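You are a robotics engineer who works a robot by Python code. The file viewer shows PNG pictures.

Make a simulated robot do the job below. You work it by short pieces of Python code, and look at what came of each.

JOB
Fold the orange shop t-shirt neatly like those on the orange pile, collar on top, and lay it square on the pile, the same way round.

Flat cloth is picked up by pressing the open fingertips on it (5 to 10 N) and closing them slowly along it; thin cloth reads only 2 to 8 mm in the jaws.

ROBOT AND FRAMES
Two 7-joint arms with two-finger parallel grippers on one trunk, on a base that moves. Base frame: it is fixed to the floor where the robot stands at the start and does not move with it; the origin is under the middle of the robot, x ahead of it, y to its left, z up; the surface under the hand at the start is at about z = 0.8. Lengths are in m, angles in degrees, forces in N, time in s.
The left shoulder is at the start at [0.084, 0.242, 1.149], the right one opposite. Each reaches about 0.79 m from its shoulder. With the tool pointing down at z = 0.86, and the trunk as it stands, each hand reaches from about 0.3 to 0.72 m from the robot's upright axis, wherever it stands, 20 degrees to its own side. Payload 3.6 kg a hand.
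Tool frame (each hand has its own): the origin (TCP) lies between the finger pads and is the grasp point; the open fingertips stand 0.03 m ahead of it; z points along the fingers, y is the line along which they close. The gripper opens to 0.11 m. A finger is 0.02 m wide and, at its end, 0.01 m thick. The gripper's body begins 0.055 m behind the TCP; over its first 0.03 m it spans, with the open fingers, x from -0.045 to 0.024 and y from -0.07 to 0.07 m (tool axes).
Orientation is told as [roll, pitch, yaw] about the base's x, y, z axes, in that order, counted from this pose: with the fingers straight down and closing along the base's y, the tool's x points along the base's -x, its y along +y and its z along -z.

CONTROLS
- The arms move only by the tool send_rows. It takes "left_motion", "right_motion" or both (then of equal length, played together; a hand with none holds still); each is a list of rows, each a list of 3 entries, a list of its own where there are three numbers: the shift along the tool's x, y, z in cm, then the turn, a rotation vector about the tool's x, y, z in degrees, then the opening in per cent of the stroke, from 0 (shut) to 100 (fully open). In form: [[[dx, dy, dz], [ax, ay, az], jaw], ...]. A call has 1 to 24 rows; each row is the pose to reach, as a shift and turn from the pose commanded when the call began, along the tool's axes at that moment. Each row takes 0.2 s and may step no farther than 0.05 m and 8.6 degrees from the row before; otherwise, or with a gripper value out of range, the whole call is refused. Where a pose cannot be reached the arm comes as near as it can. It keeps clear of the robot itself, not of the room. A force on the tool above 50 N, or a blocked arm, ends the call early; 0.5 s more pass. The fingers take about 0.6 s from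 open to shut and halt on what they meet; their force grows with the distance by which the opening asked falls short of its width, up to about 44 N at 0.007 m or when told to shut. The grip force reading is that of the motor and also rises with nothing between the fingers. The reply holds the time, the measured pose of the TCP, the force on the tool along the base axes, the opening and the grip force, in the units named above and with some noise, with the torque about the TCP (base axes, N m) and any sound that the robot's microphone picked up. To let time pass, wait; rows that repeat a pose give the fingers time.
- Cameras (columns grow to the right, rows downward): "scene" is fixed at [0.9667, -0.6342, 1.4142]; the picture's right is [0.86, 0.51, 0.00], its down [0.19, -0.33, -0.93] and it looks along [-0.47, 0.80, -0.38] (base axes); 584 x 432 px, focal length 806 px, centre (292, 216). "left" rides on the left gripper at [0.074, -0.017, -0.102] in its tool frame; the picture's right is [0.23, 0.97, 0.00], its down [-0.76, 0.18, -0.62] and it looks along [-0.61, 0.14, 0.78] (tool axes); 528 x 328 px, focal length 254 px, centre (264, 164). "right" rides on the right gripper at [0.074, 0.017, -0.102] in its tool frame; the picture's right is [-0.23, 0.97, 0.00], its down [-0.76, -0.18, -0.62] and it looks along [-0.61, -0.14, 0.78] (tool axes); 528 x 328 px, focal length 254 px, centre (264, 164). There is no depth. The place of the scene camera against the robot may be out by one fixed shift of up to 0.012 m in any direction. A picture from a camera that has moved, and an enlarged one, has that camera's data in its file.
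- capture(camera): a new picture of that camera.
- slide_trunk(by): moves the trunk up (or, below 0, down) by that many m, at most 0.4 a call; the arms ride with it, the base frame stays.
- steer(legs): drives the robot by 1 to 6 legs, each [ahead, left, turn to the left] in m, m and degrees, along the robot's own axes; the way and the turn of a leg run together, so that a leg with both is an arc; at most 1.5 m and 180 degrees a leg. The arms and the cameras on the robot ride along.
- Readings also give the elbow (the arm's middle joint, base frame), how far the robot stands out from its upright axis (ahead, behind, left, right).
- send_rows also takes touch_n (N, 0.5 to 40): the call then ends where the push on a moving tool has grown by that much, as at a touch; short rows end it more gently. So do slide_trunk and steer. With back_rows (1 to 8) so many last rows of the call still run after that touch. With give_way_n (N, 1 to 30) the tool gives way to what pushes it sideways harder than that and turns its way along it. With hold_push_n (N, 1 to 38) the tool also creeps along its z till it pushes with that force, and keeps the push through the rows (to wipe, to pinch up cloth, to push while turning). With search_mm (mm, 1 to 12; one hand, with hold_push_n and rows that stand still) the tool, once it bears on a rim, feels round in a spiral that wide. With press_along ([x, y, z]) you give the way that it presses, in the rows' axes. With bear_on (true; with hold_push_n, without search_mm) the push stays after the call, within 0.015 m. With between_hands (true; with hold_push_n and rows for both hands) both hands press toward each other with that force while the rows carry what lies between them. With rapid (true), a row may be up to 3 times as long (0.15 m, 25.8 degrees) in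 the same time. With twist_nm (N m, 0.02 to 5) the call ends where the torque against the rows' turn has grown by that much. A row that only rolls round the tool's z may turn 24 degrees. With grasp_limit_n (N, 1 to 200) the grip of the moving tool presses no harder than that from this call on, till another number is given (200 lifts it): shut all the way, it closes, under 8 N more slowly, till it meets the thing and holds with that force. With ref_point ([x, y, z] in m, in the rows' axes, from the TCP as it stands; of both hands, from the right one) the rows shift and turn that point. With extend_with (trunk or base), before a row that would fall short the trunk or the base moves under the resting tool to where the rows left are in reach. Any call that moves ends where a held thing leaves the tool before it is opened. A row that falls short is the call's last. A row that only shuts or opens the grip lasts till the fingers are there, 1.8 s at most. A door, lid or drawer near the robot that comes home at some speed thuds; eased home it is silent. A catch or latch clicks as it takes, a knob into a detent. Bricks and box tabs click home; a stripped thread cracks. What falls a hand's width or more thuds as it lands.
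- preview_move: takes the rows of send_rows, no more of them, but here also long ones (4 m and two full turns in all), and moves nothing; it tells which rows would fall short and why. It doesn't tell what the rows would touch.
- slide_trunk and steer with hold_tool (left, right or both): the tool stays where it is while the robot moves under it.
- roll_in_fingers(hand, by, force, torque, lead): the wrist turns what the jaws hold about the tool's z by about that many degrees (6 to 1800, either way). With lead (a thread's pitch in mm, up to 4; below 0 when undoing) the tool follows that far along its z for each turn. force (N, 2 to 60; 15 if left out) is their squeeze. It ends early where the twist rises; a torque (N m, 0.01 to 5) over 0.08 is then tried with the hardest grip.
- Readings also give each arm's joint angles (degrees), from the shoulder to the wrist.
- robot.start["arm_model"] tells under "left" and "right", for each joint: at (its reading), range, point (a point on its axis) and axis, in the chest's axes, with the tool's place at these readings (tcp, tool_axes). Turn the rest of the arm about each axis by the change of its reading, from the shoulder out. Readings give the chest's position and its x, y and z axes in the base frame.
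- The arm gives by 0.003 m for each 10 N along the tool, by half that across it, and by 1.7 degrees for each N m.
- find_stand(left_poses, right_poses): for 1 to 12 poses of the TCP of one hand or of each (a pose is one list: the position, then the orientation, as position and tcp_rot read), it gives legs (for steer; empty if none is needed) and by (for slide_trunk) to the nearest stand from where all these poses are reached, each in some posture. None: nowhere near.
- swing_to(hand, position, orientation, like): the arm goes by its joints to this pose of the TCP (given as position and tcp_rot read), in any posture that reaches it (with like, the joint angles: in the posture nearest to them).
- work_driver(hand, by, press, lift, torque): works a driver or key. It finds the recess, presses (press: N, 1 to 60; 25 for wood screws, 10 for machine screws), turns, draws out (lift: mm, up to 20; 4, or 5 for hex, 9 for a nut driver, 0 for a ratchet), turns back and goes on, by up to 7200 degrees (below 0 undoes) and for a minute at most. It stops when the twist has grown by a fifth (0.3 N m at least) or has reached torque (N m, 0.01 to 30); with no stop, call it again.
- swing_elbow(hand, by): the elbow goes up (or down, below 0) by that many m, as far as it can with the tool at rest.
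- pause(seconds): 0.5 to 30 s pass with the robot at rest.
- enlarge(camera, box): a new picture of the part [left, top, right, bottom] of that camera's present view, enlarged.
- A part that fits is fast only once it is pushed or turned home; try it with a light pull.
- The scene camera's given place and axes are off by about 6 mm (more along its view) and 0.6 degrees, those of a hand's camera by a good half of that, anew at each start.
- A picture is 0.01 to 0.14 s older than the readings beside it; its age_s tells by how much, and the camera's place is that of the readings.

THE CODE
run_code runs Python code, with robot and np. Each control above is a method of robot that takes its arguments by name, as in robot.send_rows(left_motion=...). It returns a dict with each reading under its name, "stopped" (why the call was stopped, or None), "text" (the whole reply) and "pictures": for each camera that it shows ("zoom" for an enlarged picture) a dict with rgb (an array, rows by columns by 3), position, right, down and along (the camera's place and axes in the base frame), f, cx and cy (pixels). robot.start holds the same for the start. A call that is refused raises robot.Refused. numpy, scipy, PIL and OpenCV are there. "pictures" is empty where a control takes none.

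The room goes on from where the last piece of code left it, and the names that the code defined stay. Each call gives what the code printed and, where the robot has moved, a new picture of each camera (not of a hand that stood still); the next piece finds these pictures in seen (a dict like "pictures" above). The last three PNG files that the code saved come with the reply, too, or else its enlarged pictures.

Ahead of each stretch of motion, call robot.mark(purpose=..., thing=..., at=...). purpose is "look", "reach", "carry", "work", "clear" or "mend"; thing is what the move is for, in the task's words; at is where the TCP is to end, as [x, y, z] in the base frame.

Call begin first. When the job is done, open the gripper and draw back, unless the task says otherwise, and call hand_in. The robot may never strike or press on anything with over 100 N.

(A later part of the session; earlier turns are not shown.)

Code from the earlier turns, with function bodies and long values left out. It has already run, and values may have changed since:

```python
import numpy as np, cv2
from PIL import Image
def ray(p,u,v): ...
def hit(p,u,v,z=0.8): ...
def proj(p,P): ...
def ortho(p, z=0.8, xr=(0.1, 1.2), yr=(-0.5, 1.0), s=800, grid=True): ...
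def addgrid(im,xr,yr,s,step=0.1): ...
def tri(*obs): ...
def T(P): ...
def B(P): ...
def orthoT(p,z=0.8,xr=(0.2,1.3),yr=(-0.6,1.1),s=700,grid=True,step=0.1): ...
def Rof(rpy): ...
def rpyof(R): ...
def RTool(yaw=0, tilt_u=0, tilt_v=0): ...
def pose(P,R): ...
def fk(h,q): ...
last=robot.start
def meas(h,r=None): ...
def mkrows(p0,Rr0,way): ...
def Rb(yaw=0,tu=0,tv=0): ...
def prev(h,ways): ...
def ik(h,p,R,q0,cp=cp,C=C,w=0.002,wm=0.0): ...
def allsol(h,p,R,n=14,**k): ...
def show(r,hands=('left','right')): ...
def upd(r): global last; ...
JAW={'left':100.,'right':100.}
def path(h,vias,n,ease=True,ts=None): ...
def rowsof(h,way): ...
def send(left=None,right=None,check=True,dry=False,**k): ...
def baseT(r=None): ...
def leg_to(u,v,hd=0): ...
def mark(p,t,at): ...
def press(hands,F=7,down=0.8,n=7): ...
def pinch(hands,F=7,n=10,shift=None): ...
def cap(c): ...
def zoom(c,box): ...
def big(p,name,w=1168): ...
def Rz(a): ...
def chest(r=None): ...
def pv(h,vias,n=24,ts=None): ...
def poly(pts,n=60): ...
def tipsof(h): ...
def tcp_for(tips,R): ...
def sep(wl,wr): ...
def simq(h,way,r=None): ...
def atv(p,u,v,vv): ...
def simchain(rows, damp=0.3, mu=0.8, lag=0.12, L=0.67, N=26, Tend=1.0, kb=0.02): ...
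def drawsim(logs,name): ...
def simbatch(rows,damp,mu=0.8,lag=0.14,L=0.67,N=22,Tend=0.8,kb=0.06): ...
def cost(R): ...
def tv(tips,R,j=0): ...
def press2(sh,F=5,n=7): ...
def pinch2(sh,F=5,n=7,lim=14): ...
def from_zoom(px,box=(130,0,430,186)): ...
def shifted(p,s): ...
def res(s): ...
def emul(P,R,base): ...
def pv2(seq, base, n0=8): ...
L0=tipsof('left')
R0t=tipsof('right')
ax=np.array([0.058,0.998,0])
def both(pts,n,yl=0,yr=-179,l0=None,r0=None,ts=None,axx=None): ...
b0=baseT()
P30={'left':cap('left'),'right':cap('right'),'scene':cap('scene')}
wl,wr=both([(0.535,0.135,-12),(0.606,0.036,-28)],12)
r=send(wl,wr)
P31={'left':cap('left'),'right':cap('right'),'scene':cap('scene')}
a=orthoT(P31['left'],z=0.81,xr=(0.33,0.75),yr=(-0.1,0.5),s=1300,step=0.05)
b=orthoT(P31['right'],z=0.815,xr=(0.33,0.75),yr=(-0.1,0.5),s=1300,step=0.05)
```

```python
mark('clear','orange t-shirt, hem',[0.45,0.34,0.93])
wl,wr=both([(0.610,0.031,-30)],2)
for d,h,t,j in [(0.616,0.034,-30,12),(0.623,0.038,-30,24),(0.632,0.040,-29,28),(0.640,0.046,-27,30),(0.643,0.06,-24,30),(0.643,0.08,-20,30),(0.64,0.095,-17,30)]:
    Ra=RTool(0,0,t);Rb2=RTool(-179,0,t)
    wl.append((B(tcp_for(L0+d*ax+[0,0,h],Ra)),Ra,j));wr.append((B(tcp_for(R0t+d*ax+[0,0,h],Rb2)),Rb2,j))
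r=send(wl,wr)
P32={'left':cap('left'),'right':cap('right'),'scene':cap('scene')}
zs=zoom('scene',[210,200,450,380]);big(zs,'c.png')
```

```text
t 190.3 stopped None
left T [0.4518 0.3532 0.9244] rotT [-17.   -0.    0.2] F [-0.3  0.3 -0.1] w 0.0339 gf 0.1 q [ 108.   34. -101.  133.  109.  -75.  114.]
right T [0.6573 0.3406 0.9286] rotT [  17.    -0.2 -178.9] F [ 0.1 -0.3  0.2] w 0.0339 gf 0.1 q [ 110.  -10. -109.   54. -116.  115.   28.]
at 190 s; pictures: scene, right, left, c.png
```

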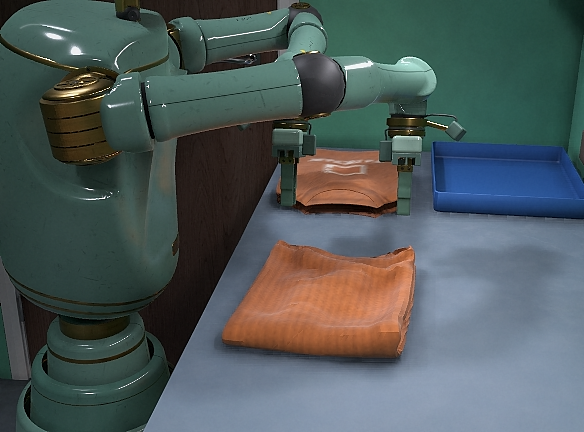

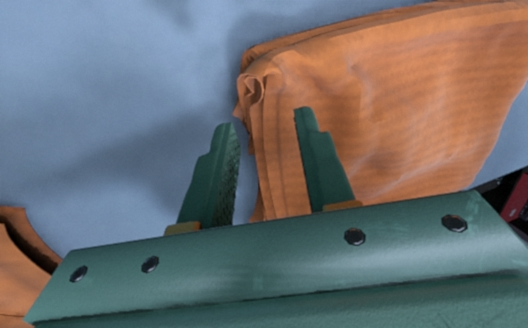

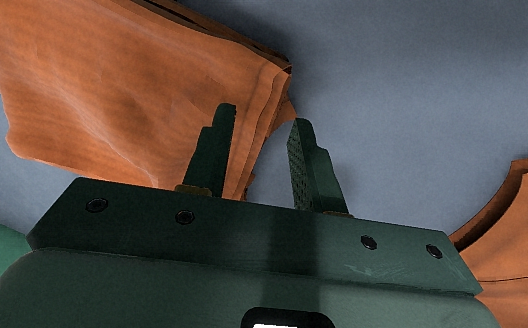

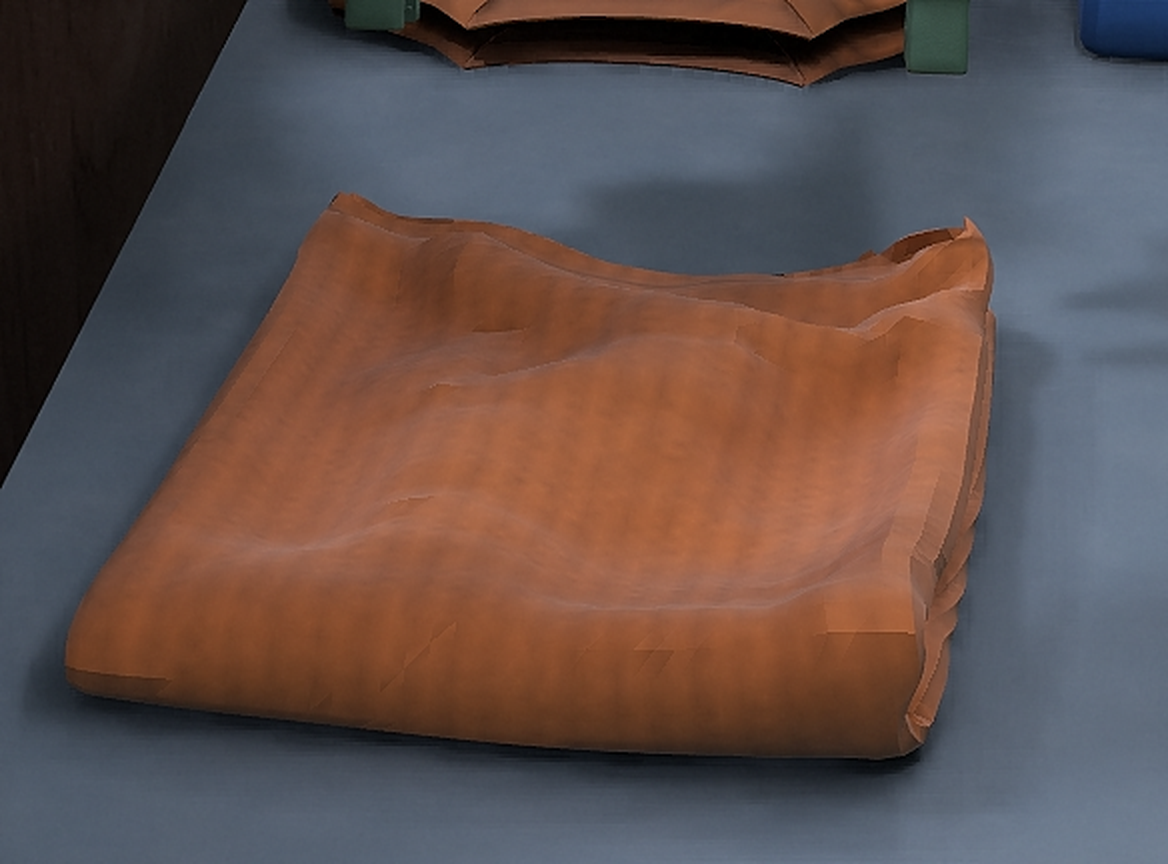

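```python
def S2(v,z,t,ul=0.432,ur=0.625,yl=0,yr=-179): return ([ul,v,z],RTool(yl,0,t),[ur,v,z],RTool(yr,0,t))
for base in [(0.08,-0.10,35),(0.07,-0.14,35),(0.07,-0.18,42)]:
    b=base[1]
    seq=[S2(0.04,0.90,10),S2(0.04,0.80,12),S2(0.05,0.95,12),S2(0.07,1.10,15),S2(0.07,1.21,20),S2(0.07,1.13,15),S2(0.13,1.07,10),S2(0.20,1.01,5)]
    print(base,pv2(seq,base,n0=10))
for base in [(0.11,0.48,60),(0.11,0.50,55),(0.12,0.47,65)]:
    seq=[S2(0.67,1.02,5),S2(0.74,0.97,0),S2(0.80,0.91,-6),S2(0.855,0.845,-12),S2(0.875,0.86,-12),S2(0.86,0.95,0)]
    print(base,pv2(seq,base,n0=12))
```

```text
(0.08, -0.1, 35) left hand would fall short: row 14, 15 (row 14: joint 5 at its end (1 is at the shoulder); short by 0.094 m and 4.0 degrees; the last pose is in reach with the trunk moved by -0.05 m; with extend_with the robot looks for a place from which the rows are in reach)
(0.07, -0.14, 35) left hand would fall short: row 14, 15 (row 14: joint 5 at its end (1 is at the shoulder); short by 0.082 m and 4.0 degrees; the last pose is in reach with the trunk moved by -0.05 m; with extend_with the robot looks for a place from which the rows are in reach)
(0.07, -0.18, 42) left hand would fall short: row 14, 15 (row 14: joint 5 at its end (1 is at the shoulder); short by 0.061 m and 3.0 degrees; the last pose is in reach with the trunk moved by -0.1 m; with extend_with the robot looks for a place from which the rows are in reach)
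(0.11, 0.48, 60) every row is in reach
(0.11, 0.5, 55) every row is in reach
(0.12, 0.47, 65) left hand would fall short: row 12 (row 12: joint 2 at its end (1 is at the shoulder); short by 0.01 m and 2.0 degrees; the last pose is in reach with the trunk moved by 0.1 m; with extend_with the robot looks for a place from which the rows are in reach)
at 190 s; pictures: scene
```

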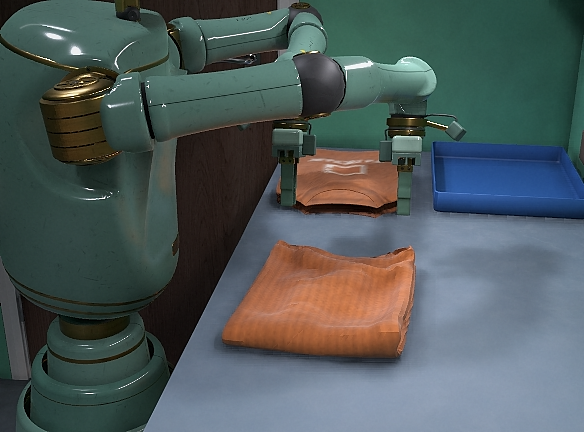

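```python
for base in [(0.07,-0.14,35)]:
  for t in (12,25):
    seq=[S2(0.04,0.90,10),S2(0.04,0.80,12),S2(0.05,0.95,12),S2(0.07,1.05,t),S2(0.07,1.10,t),S2(0.07,1.15,t)]
    print(base,t,pv2(seq,base,n0=10))
# where would the hands ride to?
def ride(h,base):
    b0=baseT();p,R=meas(h);rel=Rz(-b0[2])@(T(p)-np.array([b0[0],b0[1],0]));return Rz(base[2])@rel+np.array([base[0],base[1],0])
print(ride('left',(0.07,-0.14,35)),ride('right',(0.07,-0.14,35)),leg_to(0.07,-0.14,35))
```

```text
(0.07, -0.14, 35) 12 left hand would fall short: row 15 (row 15: joint 5 at its end (1 is at the shoulder); short by 0.02 m and 0.0 degrees; another posture of the arm reaches the last pose; with extend_with the robot looks for a place from which the rows are in reach)
(0.07, -0.14, 35) 25 left hand would fall short: row 15 (row 15: joint 5 at its end (1 is at the shoulder); short by 0.03 m and 0.0 degrees; another posture of the arm reaches the last pose; with extend_with the robot looks for a place from which the rows are in reach)
[0.3272 0.1037 0.9244] [0.5134 0.1913 0.9286] [-0.18069146904587957, -0.3670162374993346, 28.700000000000003]
at 190 s; pictures: scene
```

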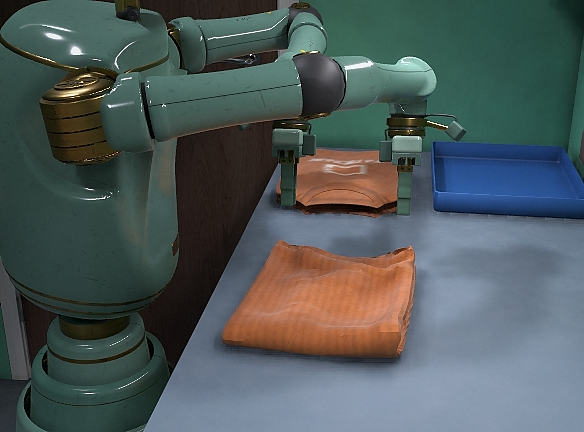

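```python
mark('reach','folded orange t-shirt, folded end',[0.435,0.04,0.83])
r=upd(robot.steer(legs=[leg_to(0.07,-0.14,35)])); show(r); print(baseT())
RLh=RTool(-3,0,12);RRh=RTool(-183,0,12)
wl=path('left',[tv([0.435,0.035,0.875],RLh,47)],9);wr=path('right',[tv([0.623,0.025,0.88],RRh,47)],9)
r=send(wl,wr)
P33={'left':cap('left'),'right':cap('right'),'scene':cap('scene')}
a=orthoT(P33['left'],z=0.812,xr=(0.33,0.73),yr=(-0.07,0.38),s=1300,step=0.05);b=orthoT(P33['right'],z=0.817,xr=(0.33,0.73),yr=(-0.07,0.38),s=1300,step=0.05)
Image.fromarray(np.hstack([a,b])).save('a.png')
```

```text
t 193.4 stopped None
left T [0.3273 0.1011 0.924 ] rotT [-17.1   0.   28.6] F [-0.3 -0.1 -0.1] w 0.0339 gf 0.1 q [ 108.   34. -101.  133.  109.  -75.  114.]
right T [0.5139 0.187  0.9291] rotT [  17.    -0.2 -150.6] F [0.3 0.1 0.2] w 0.0339 gf 0.1 q [ 110.  -10. -109.   54. -116.  115.   28.]
[ 0.0708 -0.1379 34.5   ]
t 195.6 stopped None
left T [0.435  0.0284 0.9047] rotT [12.1  0.8 -3.1] F [-0.6  0.   0.1] w 0.0522 gf 0.1 q [ 113.   -8. -107.   96.  125.  -98.   94.]
right T [0.6233 0.0182 0.9096] rotT [-12.2  -0.6 177.1] F [ 0.4 -0.1  0.8] w 0.0518 gf 0.1 q [  98.   44.  -91.  100. -119.   89.   67.]
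at 196 s; pictures: scene, right, left, a.png
```

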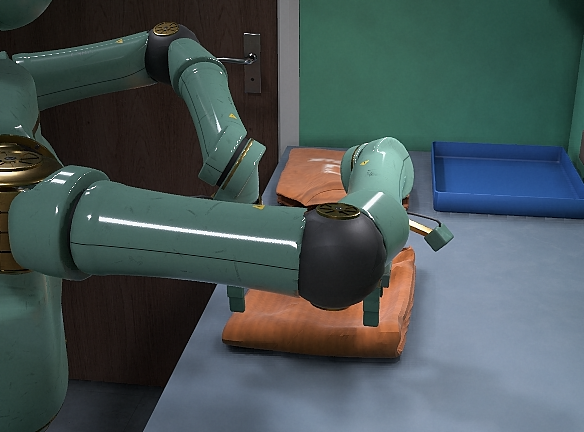

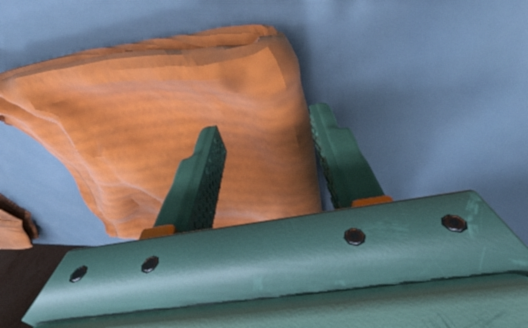

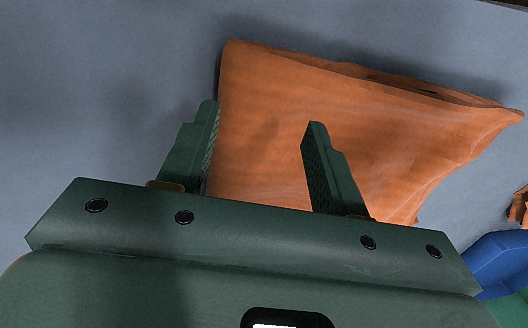

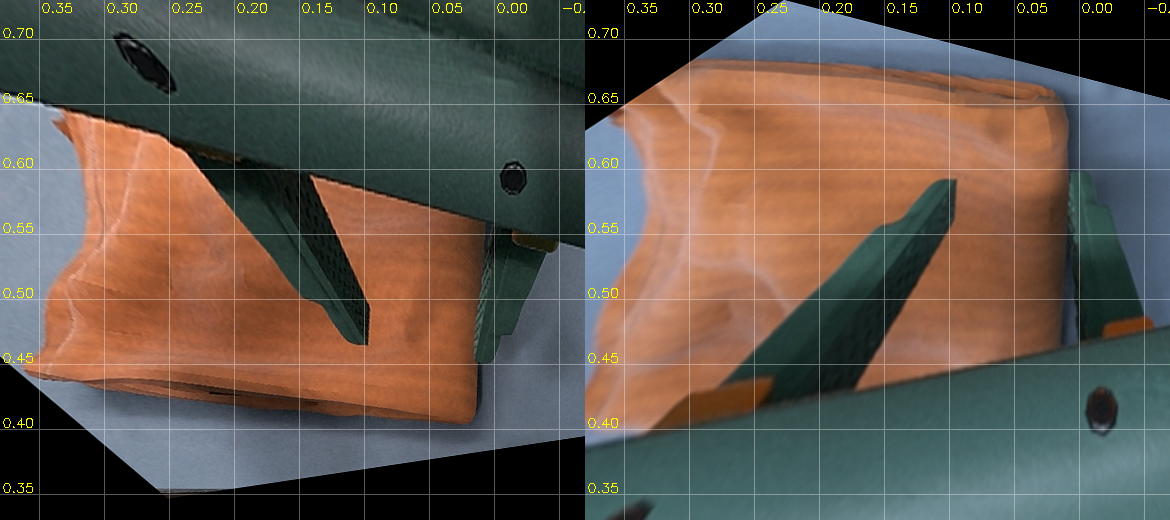

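```python
wl=path('left',[tv([0.437,0.029,0.85],RLh,43),tv([0.437,0.031,0.816],RLh,43)],6);wr=path('right',[tv([0.628,0.019,0.855],RRh,38),tv([0.628,0.021,0.820],RRh,38)],6)
r=send(wl,wr)
r=press2({'left':[0,0,-0.005],'right':[0,0,-0.005]},n=7)
big(zoom('left',[130,20,410,194]),'a.png');big(zoom('right',[130,20,430,206]),'b.png')
```

```text
t 197.1 stopped None
left T [0.4371 0.0253 0.8452] rotT [12.1  0.3 -2.6] F [-0.5 -0.1  0.3] w 0.049 gf 0.1 q [ 105.   -9. -111.   93.  116.  -95.   94.]
right T [0.628  0.0152 0.8488] rotT [-11.8  -0.6 177.1] F [ 0.6 -0.1  0.6] w 0.0416 gf 0.2 q [  91.   43.  -92.   97. -122.   82.   68.]
t 198.9 stopped None
left T [0.437  0.0261 0.8328] rotT [11.9  0.3 -2.7] F [-0.7 -1.2  4. ] w 0.049 gf 0.2 q [ 103.   -9. -112.   92.  114.  -94.   94.]
right T [0.628  0.0159 0.8378] rotT [-11.9  -0.6 177. ] F [0.4 0.  2.4] w 0.0416 gf 0.4 q [  90.   43.  -92.   96. -123.   81.   68.]
at 200 s; pictures: scene, right, left, a.png, b.png
```

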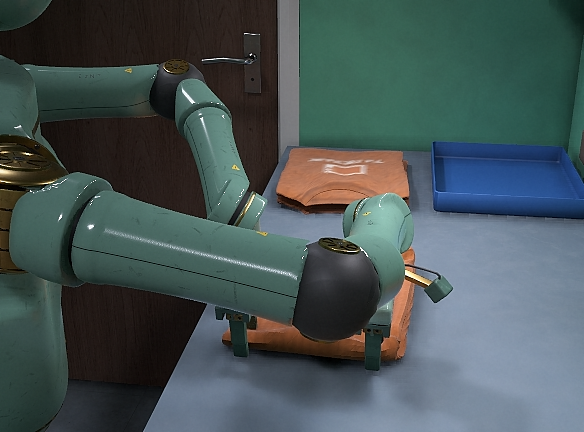

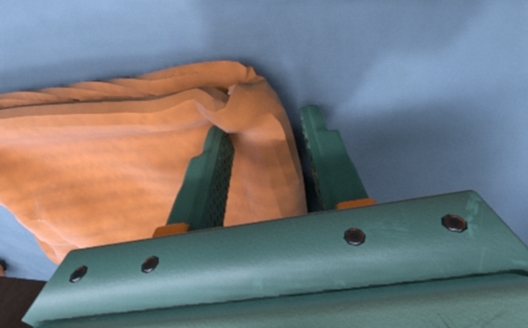

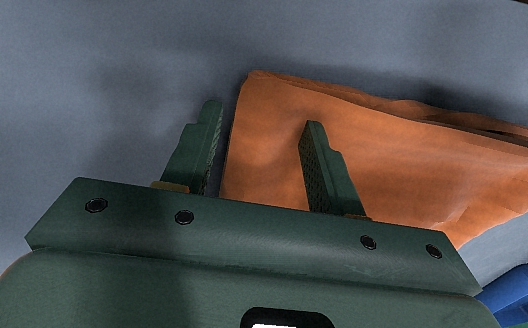

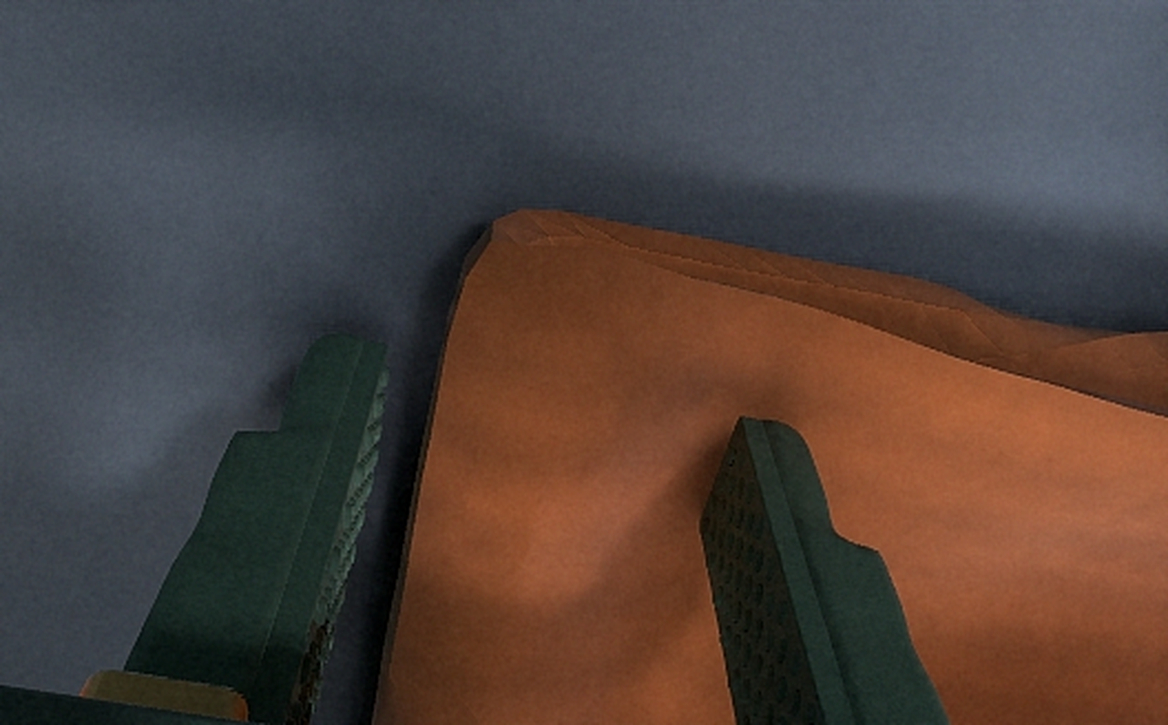

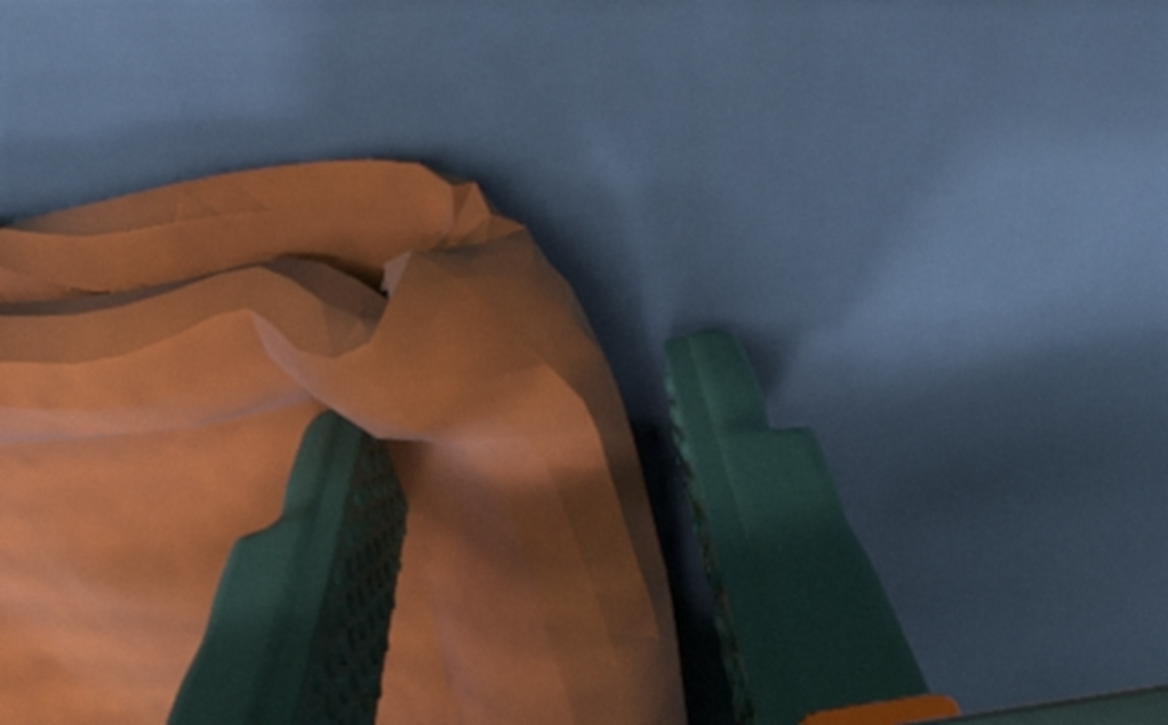

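```python
import inspect
print(JAW, tipsof('left'), tipsof('right'), baseT())
```

```text
{'left': np.float64(43.0), 'right': np.float64(38.0)} [0.4371 0.0323 0.8034] [0.628  0.0221 0.8084] [ 0.0708 -0.1379 34.5   ]
at 200 s; pictures: none, as the robot has not moved
```

```python
ps=cap('scene');pl=cap('left');pr=cap('right')
big(ps,'s.png');big(pl,'l.png');big(pr,'r.png')
show(last)
```

```text
t 198.9 stopped None
left T [0.437  0.0261 0.8328] rotT [11.9  0.3 -2.7] F [-0.7 -1.2  4. ] w 0.049 gf 0.2 q [ 103.   -9. -112.   92.  114.  -94.   94.]
right T [0.628  0.0159 0.8378] rotT [-11.9  -0.6 177. ] F [0.4 0.  2.4] w 0.0416 gf 0.4 q [  90.   43.  -92.   96. -123.   81.   68.]
at 200 s; pictures: s.png, l.png, r.png
```

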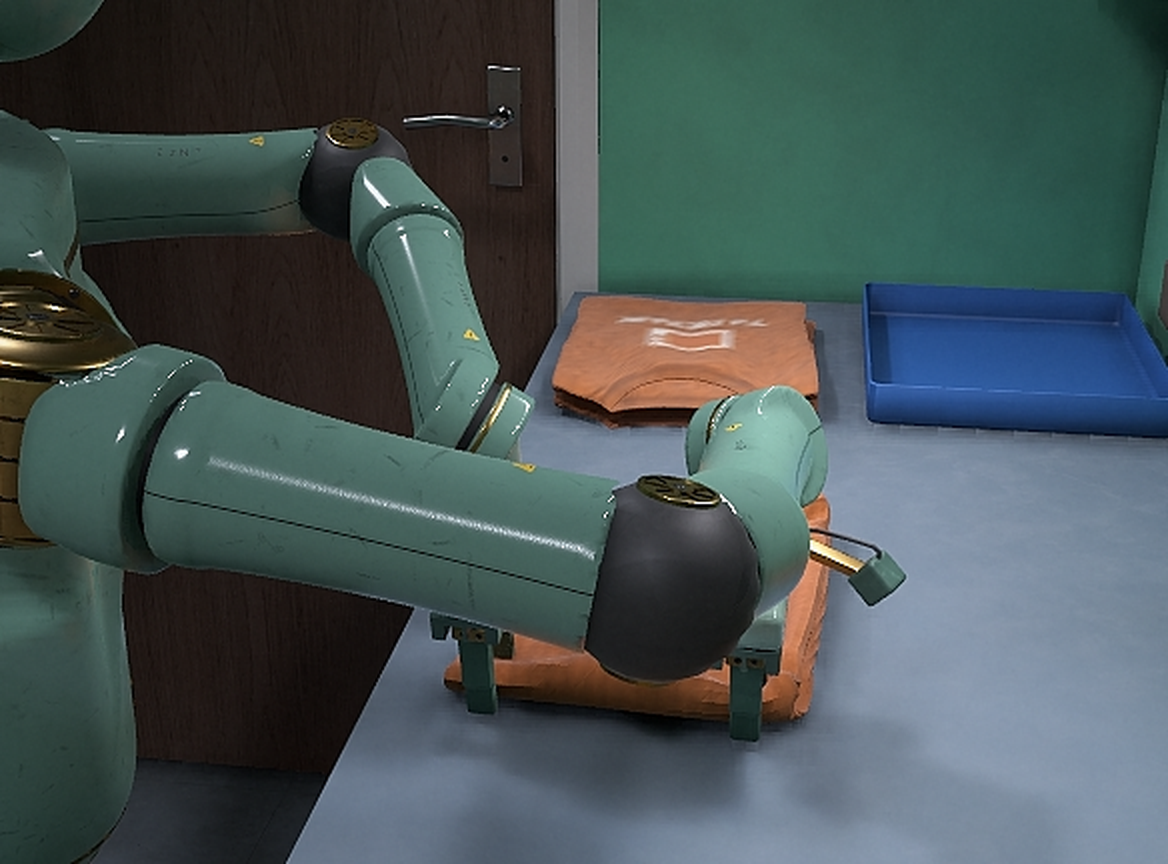

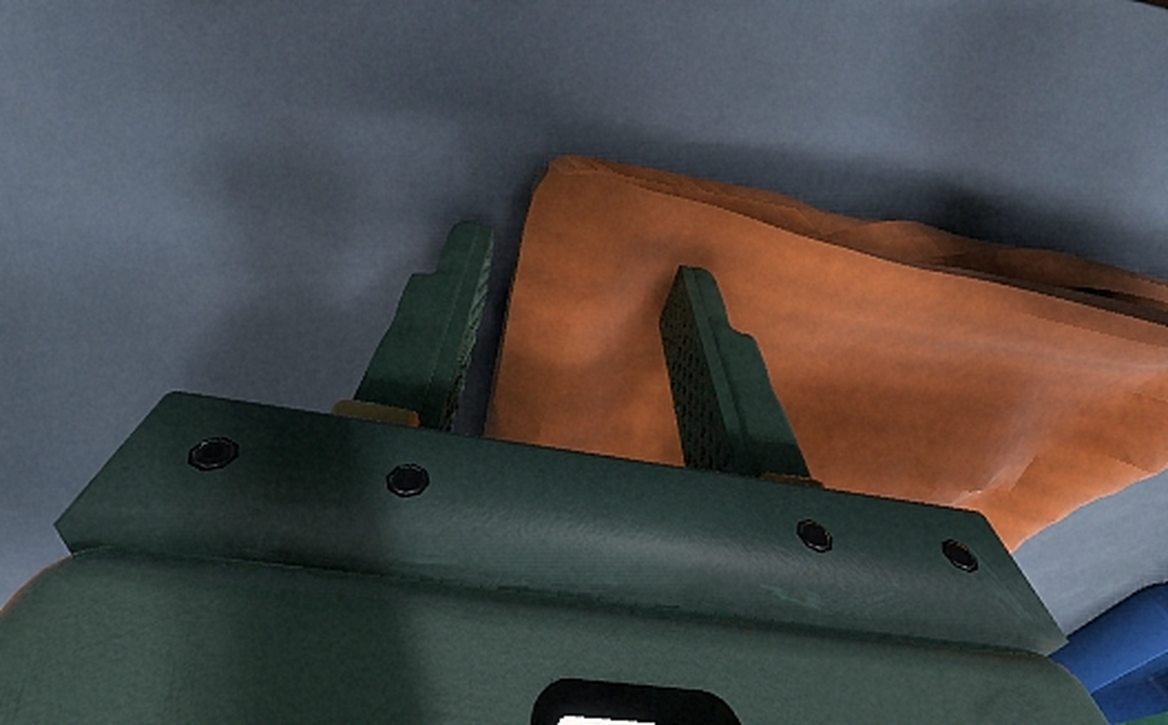

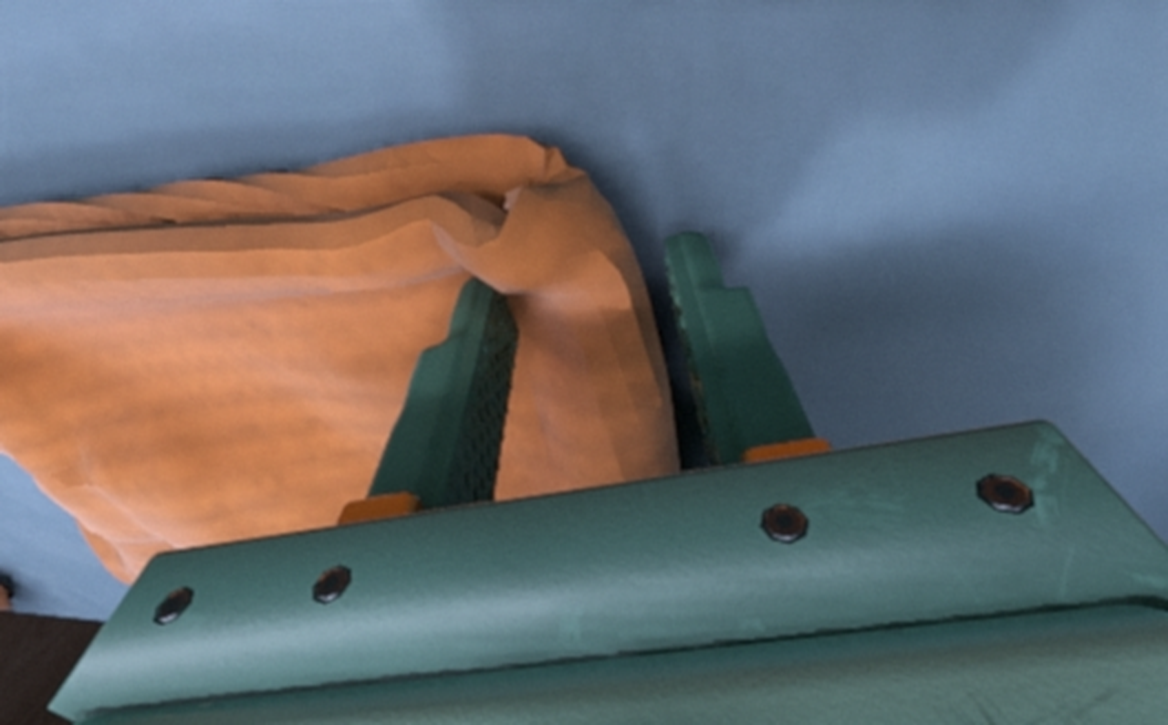

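```python
mark('reach','orange shop t-shirt (folded end)',[0.437,0.052,0.833])
r=pinch2({'left':[0,0.026,0],'right':[0,0.023,0]},lim=20)
print(tipsof('left'),tipsof('right'))
```

```text
t 202.1 stopped None
left T [0.4362 0.0516 0.834 ] rotT [11.8  0.3 -2.9] F [-1.8 -1.3  6.3] w 0.0109 gf 14.8 q [ 104.   -5. -112.   94.  113.  -94.   91.]
right T [0.6271 0.0395 0.8393] rotT [-11.9  -0.5 177. ] F [-1.2 -1.9  6.1] w 0.0101 gf 13.2 q [  90.   39.  -92.   92. -123.   82.   68.]
[0.4364 0.0577 0.8046] [0.6272 0.0457 0.8099]
at 202 s; pictures: scene, right, left
```

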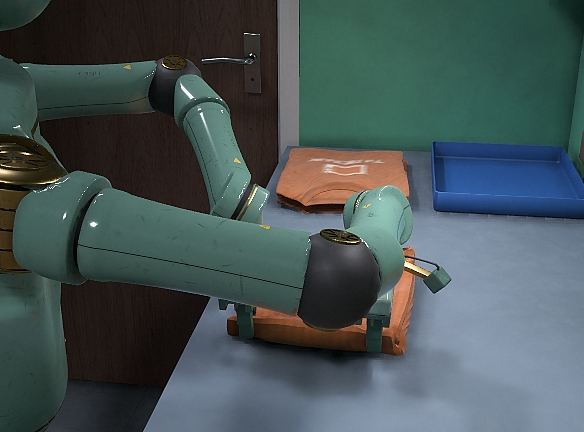

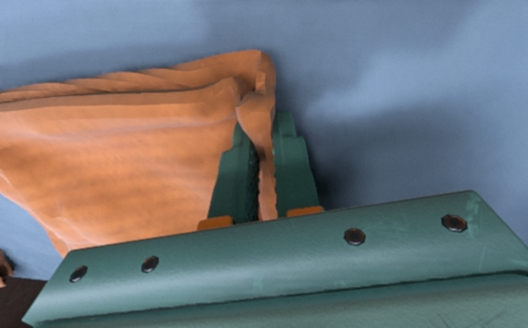

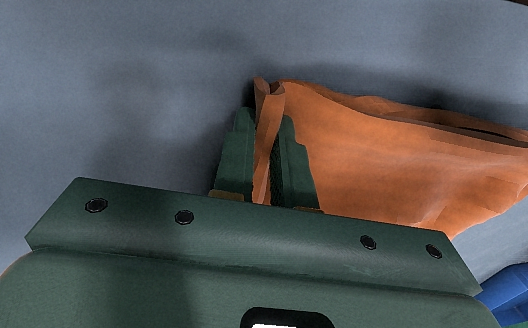

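```python
big(zoom('left',[170,40,370,230]),'l.png',800);big(zoom('right',[170,30,370,230]),'r.png',800);big(zoom('scene',[200,220,440,400]),'s.png',1100)
```

```text
at 202 s; pictures: l.png, r.png, s.png
```

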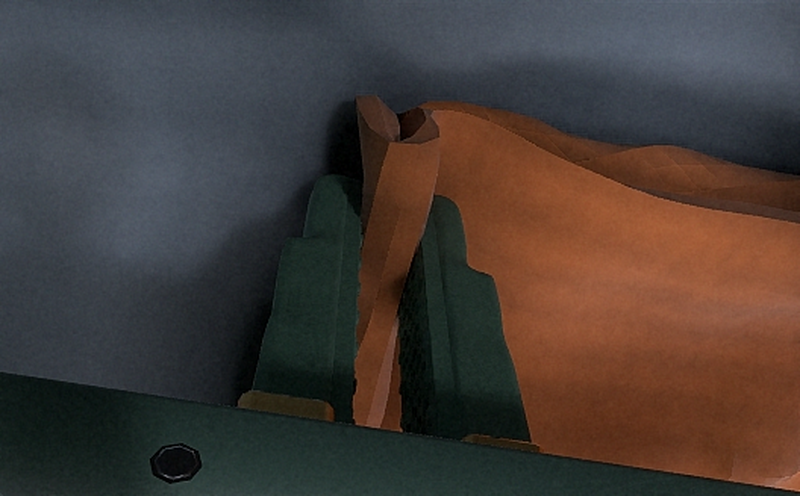

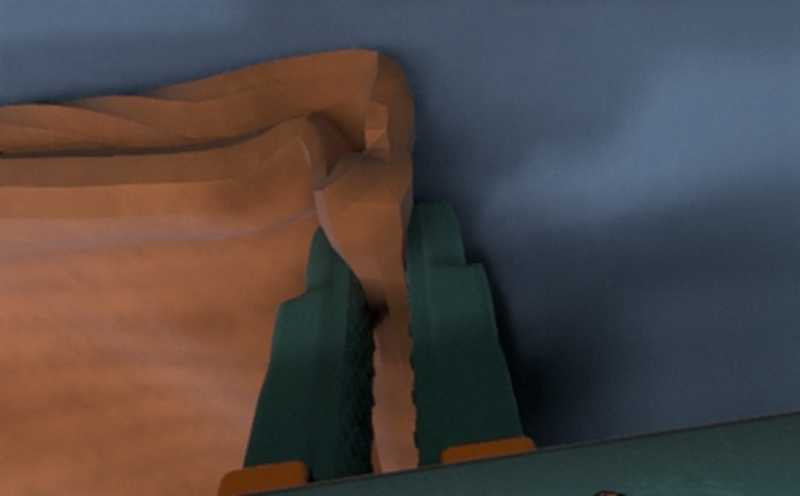

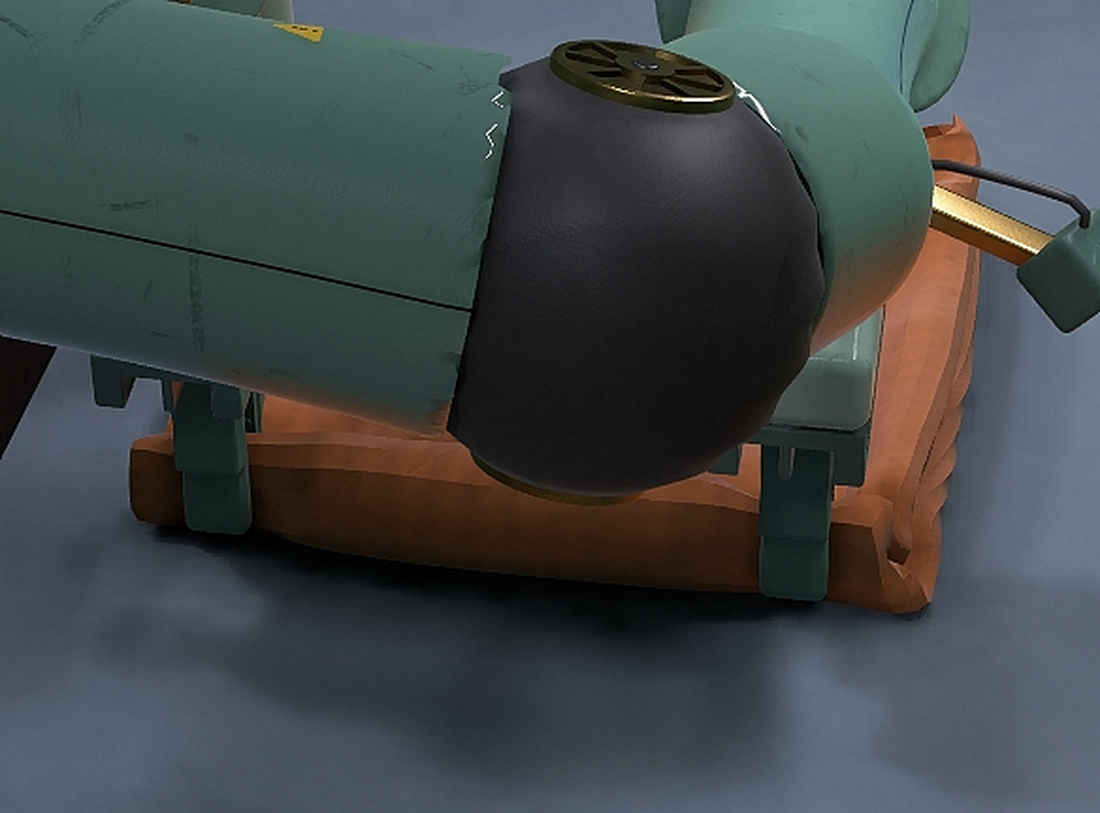

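```python
Lg=tipsof('left');Rg=tipsof('right');print(Lg,Rg,np.linalg.norm((Lg-Rg)[:2]))
def two(pts,n,ts=None,jl=0,jr=0,yl=0,yr=-180,uL=0.4285,uR=0.6205,dzr=0.005):
    wl=path('left',[tv([uL,v,z],RTool(yl,0,t),jl) for v,z,t in pts],n,ts=ts)
    wr=path('right',[tv([uR,v,z+dzr],RTool(yr,0,t),jr) for v,z,t in pts],n,ts=ts)
    return wl,wr
for vend,z,t in [(0.12,1.10,0),(0.16,1.10,0),(0.20,1.10,0),(0.24,1.10,0),(0.16,1.145,0),(0.16,1.145,8),(0.2,1.145,12)]:
    wl=path('left',[tv([0.434,0.08,0.88],RTool(-2,0,12)),tv([0.4285,vend,z],RTool(0,0,t))],18)
    wr=path('right',[tv([0.626,0.071,0.885],RTool(-182,0,12)),tv([0.6205,vend,z+0.005],RTool(-180,0,t))],18)
    print(vend,z,t);send(wl,wr,dry=True)
print(last['chest_position'] if 'chest_position' in last else list(last.keys()))
```

```text
[0.4364 0.0577 0.8046] [0.6272 0.0457 0.8099] 0.1911628056473349
0.12 1.1 0
every row is in reach
0.16 1.1 0
every row is in reach
0.2 1.1 0
right hand would fall short: row 17, 18 (row 17: the arm is stretched; short by 0.012 m and 1.0 degrees; no clear posture reaches the last pose from here; it does with the base 0.1 m ahead and 0.0 to the left; it does with the tool turned by [28.0, 11.0, 0.0] degrees about the base axes; with extend_with the robot looks for a place from which the rows are in reach)
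0.24 1.1 0
right hand would fall short: row 15, 16, 17, 18 (row 15: the arm is stretched; short by 0.01 m and 1.0 degrees; no clear posture reaches the last pose from here; it does with the base 0.2 m ahead and 0.0 to the left; it does with the tool turned by [28.0, -12.0, 0.0] degrees about the base axes; with extend_with the robot looks for a place from which the rows are in reach)
0.16 1.145 0
left hand would fall short: row 18 (row 18: joint 5 at its end (1 is at the shoulder); short by 0.005 m and 0.0 degrees; another posture of the arm reaches the last pose; with extend_with the robot looks for a place from which the rows are in reach)
right hand would fall short: row 18 (row 18: the arm is stretched; short by 0.007 m and 1.0 degrees; no clear posture reaches the last pose from here; it does with the base 0.1 m ahead and 0.0 to the left; it does with the tool turned by [28.0, 11.0, 0.0] degrees about the base axes; with extend_with the robot looks for a place from which the rows are in reach)
0.16 1.145 8
every row is in reach
0.2 1.145 12
every row is in reach
['stopped', 'text', 'clock', 'left_position', 'left_tcp_rot', 'left_force', 'left_mean force', 'left_torque', 'left_grip_width', 'left_gripper_force', 'left_joint angles', 'left_elbow', 'right_position', 'right_tcp_rot', 'right_force', 'right_mean force', 'right_torque', 'right_grip_width', 'right_gripper_force', 'right_joint angles', 'right_elbow', "left joints allow a turn about the tool's z of", "right joints allow a turn about the tool's z of", 'trunk travel left (down, up)', 'robot x, y, heading', 'stands out', 'chest position', 'chest axes', 'pictures']
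at 202 s; pictures: scene
```

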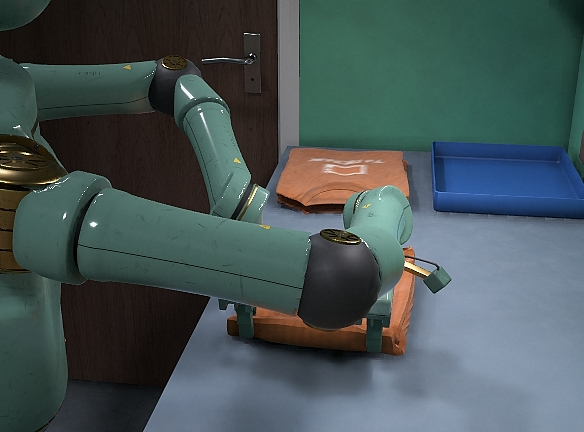

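```python
mark('carry','orange shop t-shirt',tcp_for([0.4285,0.16,1.145],RTool(0,0,10)))
wl=path('left',[tv([0.4355,0.066,0.85],RTool(-2.6,0,12)),tv([0.433,0.095,0.94],RTool(-1.7,0,12))],9)
wr=path('right',[tv([0.6265,0.055,0.855],RTool(-182.6,0,12)),tv([0.6245,0.088,0.945],RTool(-181.7,0,12))],9)
r=send(wl,wr)
```

```text
t 204.4 stopped None
left T [0.435  0.0895 0.9668] rotT [12.3  0.5 -1.4] F [ 0.5 -0.  -0.6] w 0.008 gf 24.8 q [ 121.    3. -105.  100.  132. -102.   89.]
right T [0.6259 0.0824 0.9716] rotT [-11.8  -0.6 178.4] F [-0.6  0.2  0.3] w 0.0084 gf 19.2 q [ 105.   32.  -89.   87. -116.   97.   62.]
at 205 s; pictures: scene, right, left
```

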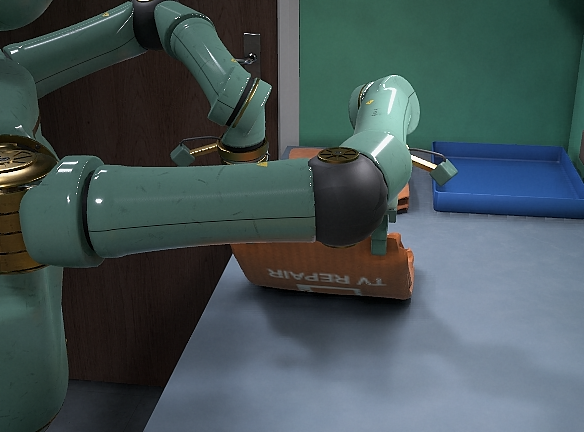

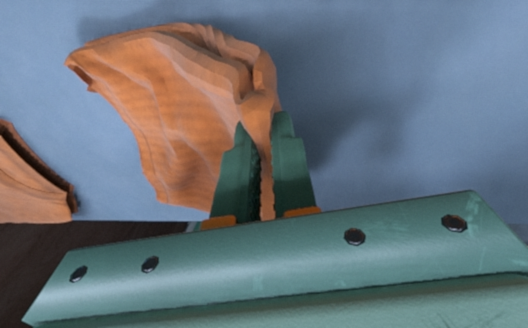

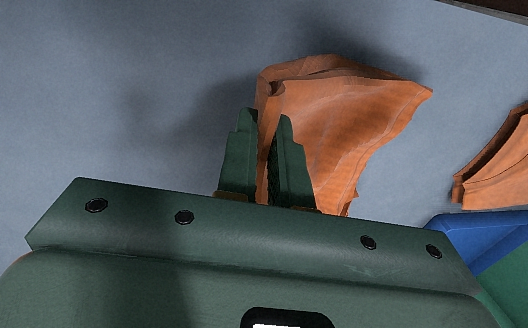

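```python
wl=path('left',[tv([0.4285,0.16,1.145],RTool(0,0,10))],12)
wr=path('right',[tv([0.6205,0.16,1.150],RTool(-180,0,10))],12)
r=send(wl,wr)
print(tipsof('left'),tipsof('right'),T(last['left_elbow']),T(last['right_elbow']),last['stands out'])
big(cap('scene'),'s.png');big(cap('left'),'l.png');big(cap('right'),'r.png')
```

```text
t 207.9 stopped None
left T [0.4285 0.1561 1.1752] rotT [10.1  0.2 -0.4] F [ 1.4 -0.1 -0.9] w 0.008 gf 24.8 q [ 141.   12.  -98.   86.  164. -125.   80.]
right T [0.6196 0.1549 1.1793] rotT [ -9.9   0.  179.9] F [-1.1 -0.1 -0.3] w 0.0084 gf 19.8 q [ 129.    6.  -95.   43. -109.  122.   32.]
[0.4285 0.1613 1.1457] [0.6196 0.16   1.1497] [0.1885 0.2796 1.3229] [ 0.5157 -0.1306  1.2679] [0.68, 0.32, 0.34, 0.31]
at 209 s; pictures: scene, right, left, s.png, l.png, r.png
```

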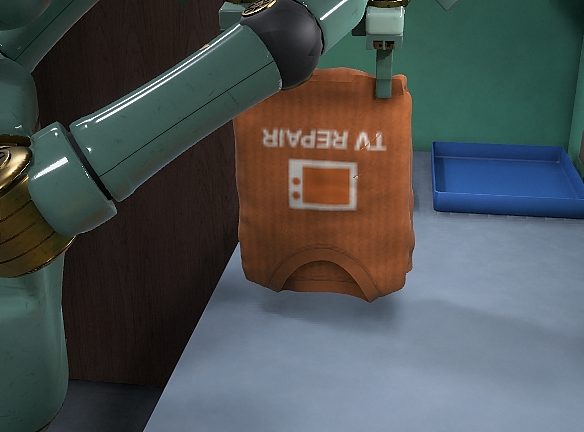

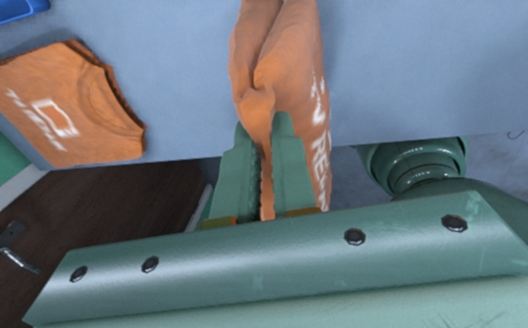

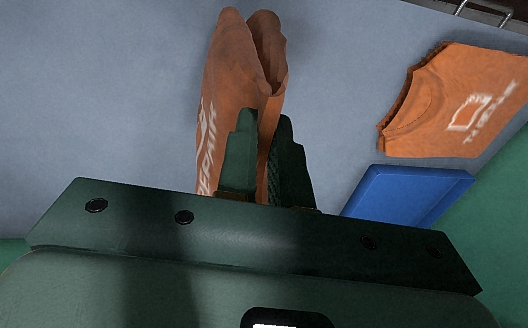

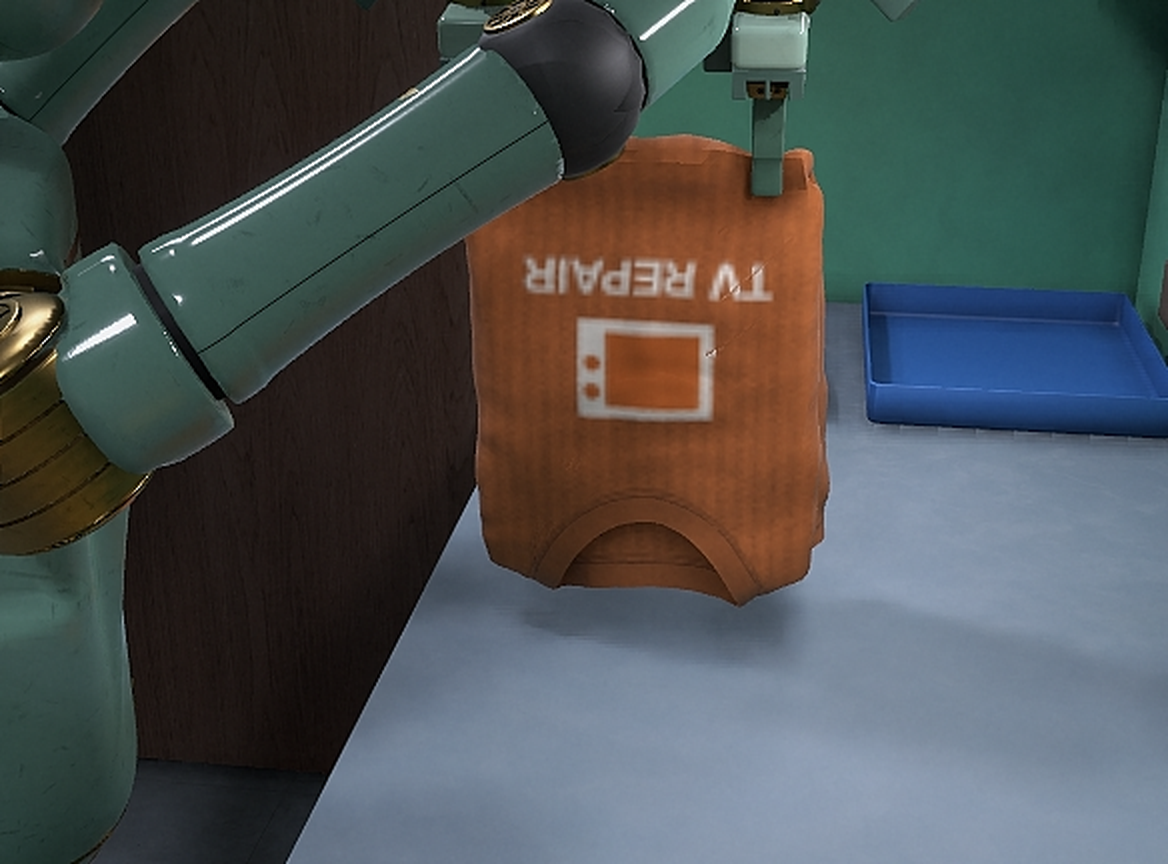

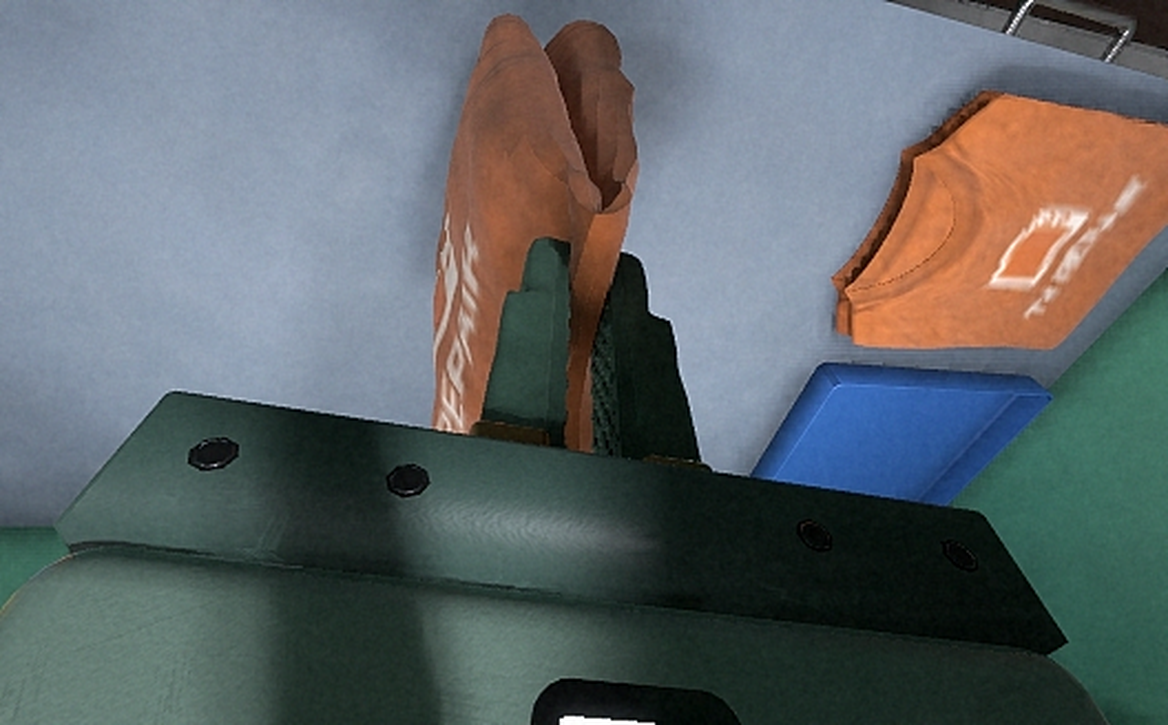

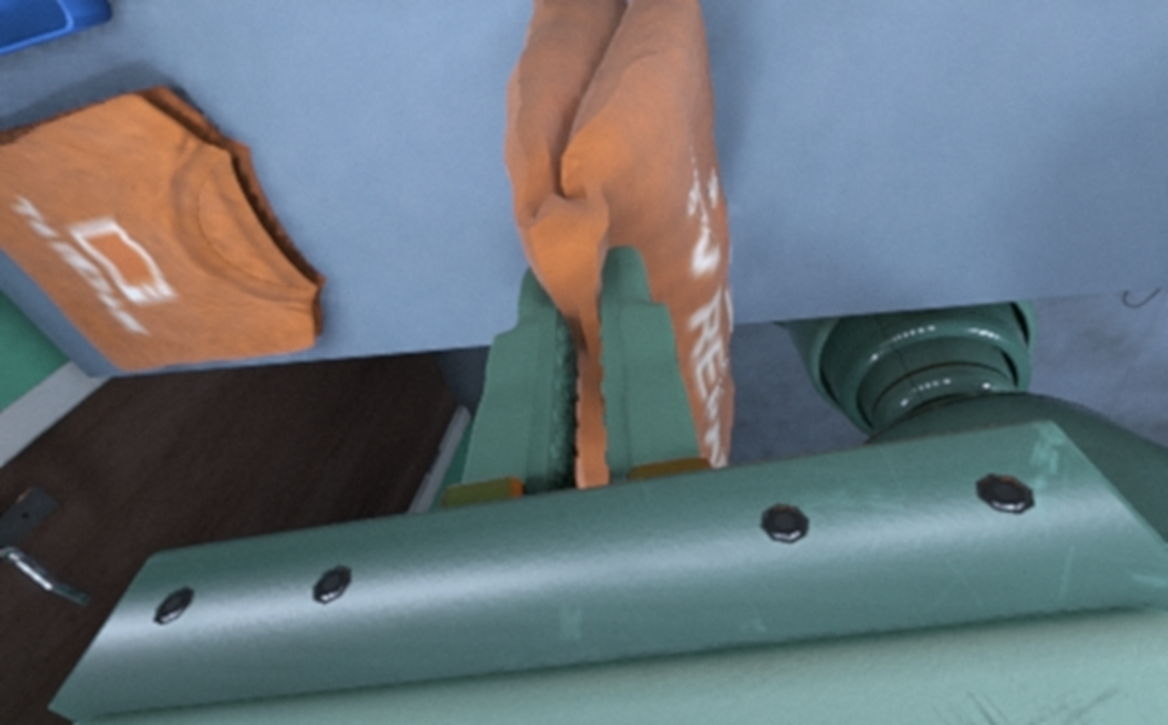

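```python
ps=cap('scene');pl=cap('left');pr=cap('right')
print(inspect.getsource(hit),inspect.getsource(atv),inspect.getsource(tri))
a=orthoT(pl,0.825,(0.3,0.78),(0.45,1.05),1500,step=0.05);b=orthoT(pr,0.825,(0.3,0.78),(0.45,1.05),1500,step=0.05)
Image.fromarray(a).save('a.png');Image.fromarray(b).save('b.png')
zs=zoom('scene',[215,50,435,320]);big(zs,'s.png',880);print(zs['rgb'].shape)
```

```text
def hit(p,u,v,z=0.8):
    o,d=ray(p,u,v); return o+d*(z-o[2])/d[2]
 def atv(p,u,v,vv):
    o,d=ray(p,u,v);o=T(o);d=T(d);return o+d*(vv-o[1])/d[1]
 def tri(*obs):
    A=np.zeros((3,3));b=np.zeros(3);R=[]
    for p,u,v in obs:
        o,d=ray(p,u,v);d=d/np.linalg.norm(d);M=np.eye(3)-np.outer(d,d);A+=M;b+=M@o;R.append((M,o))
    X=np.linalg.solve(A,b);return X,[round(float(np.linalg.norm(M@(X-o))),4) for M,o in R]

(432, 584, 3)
at 209 s; pictures: a.png, b.png, s.png
```

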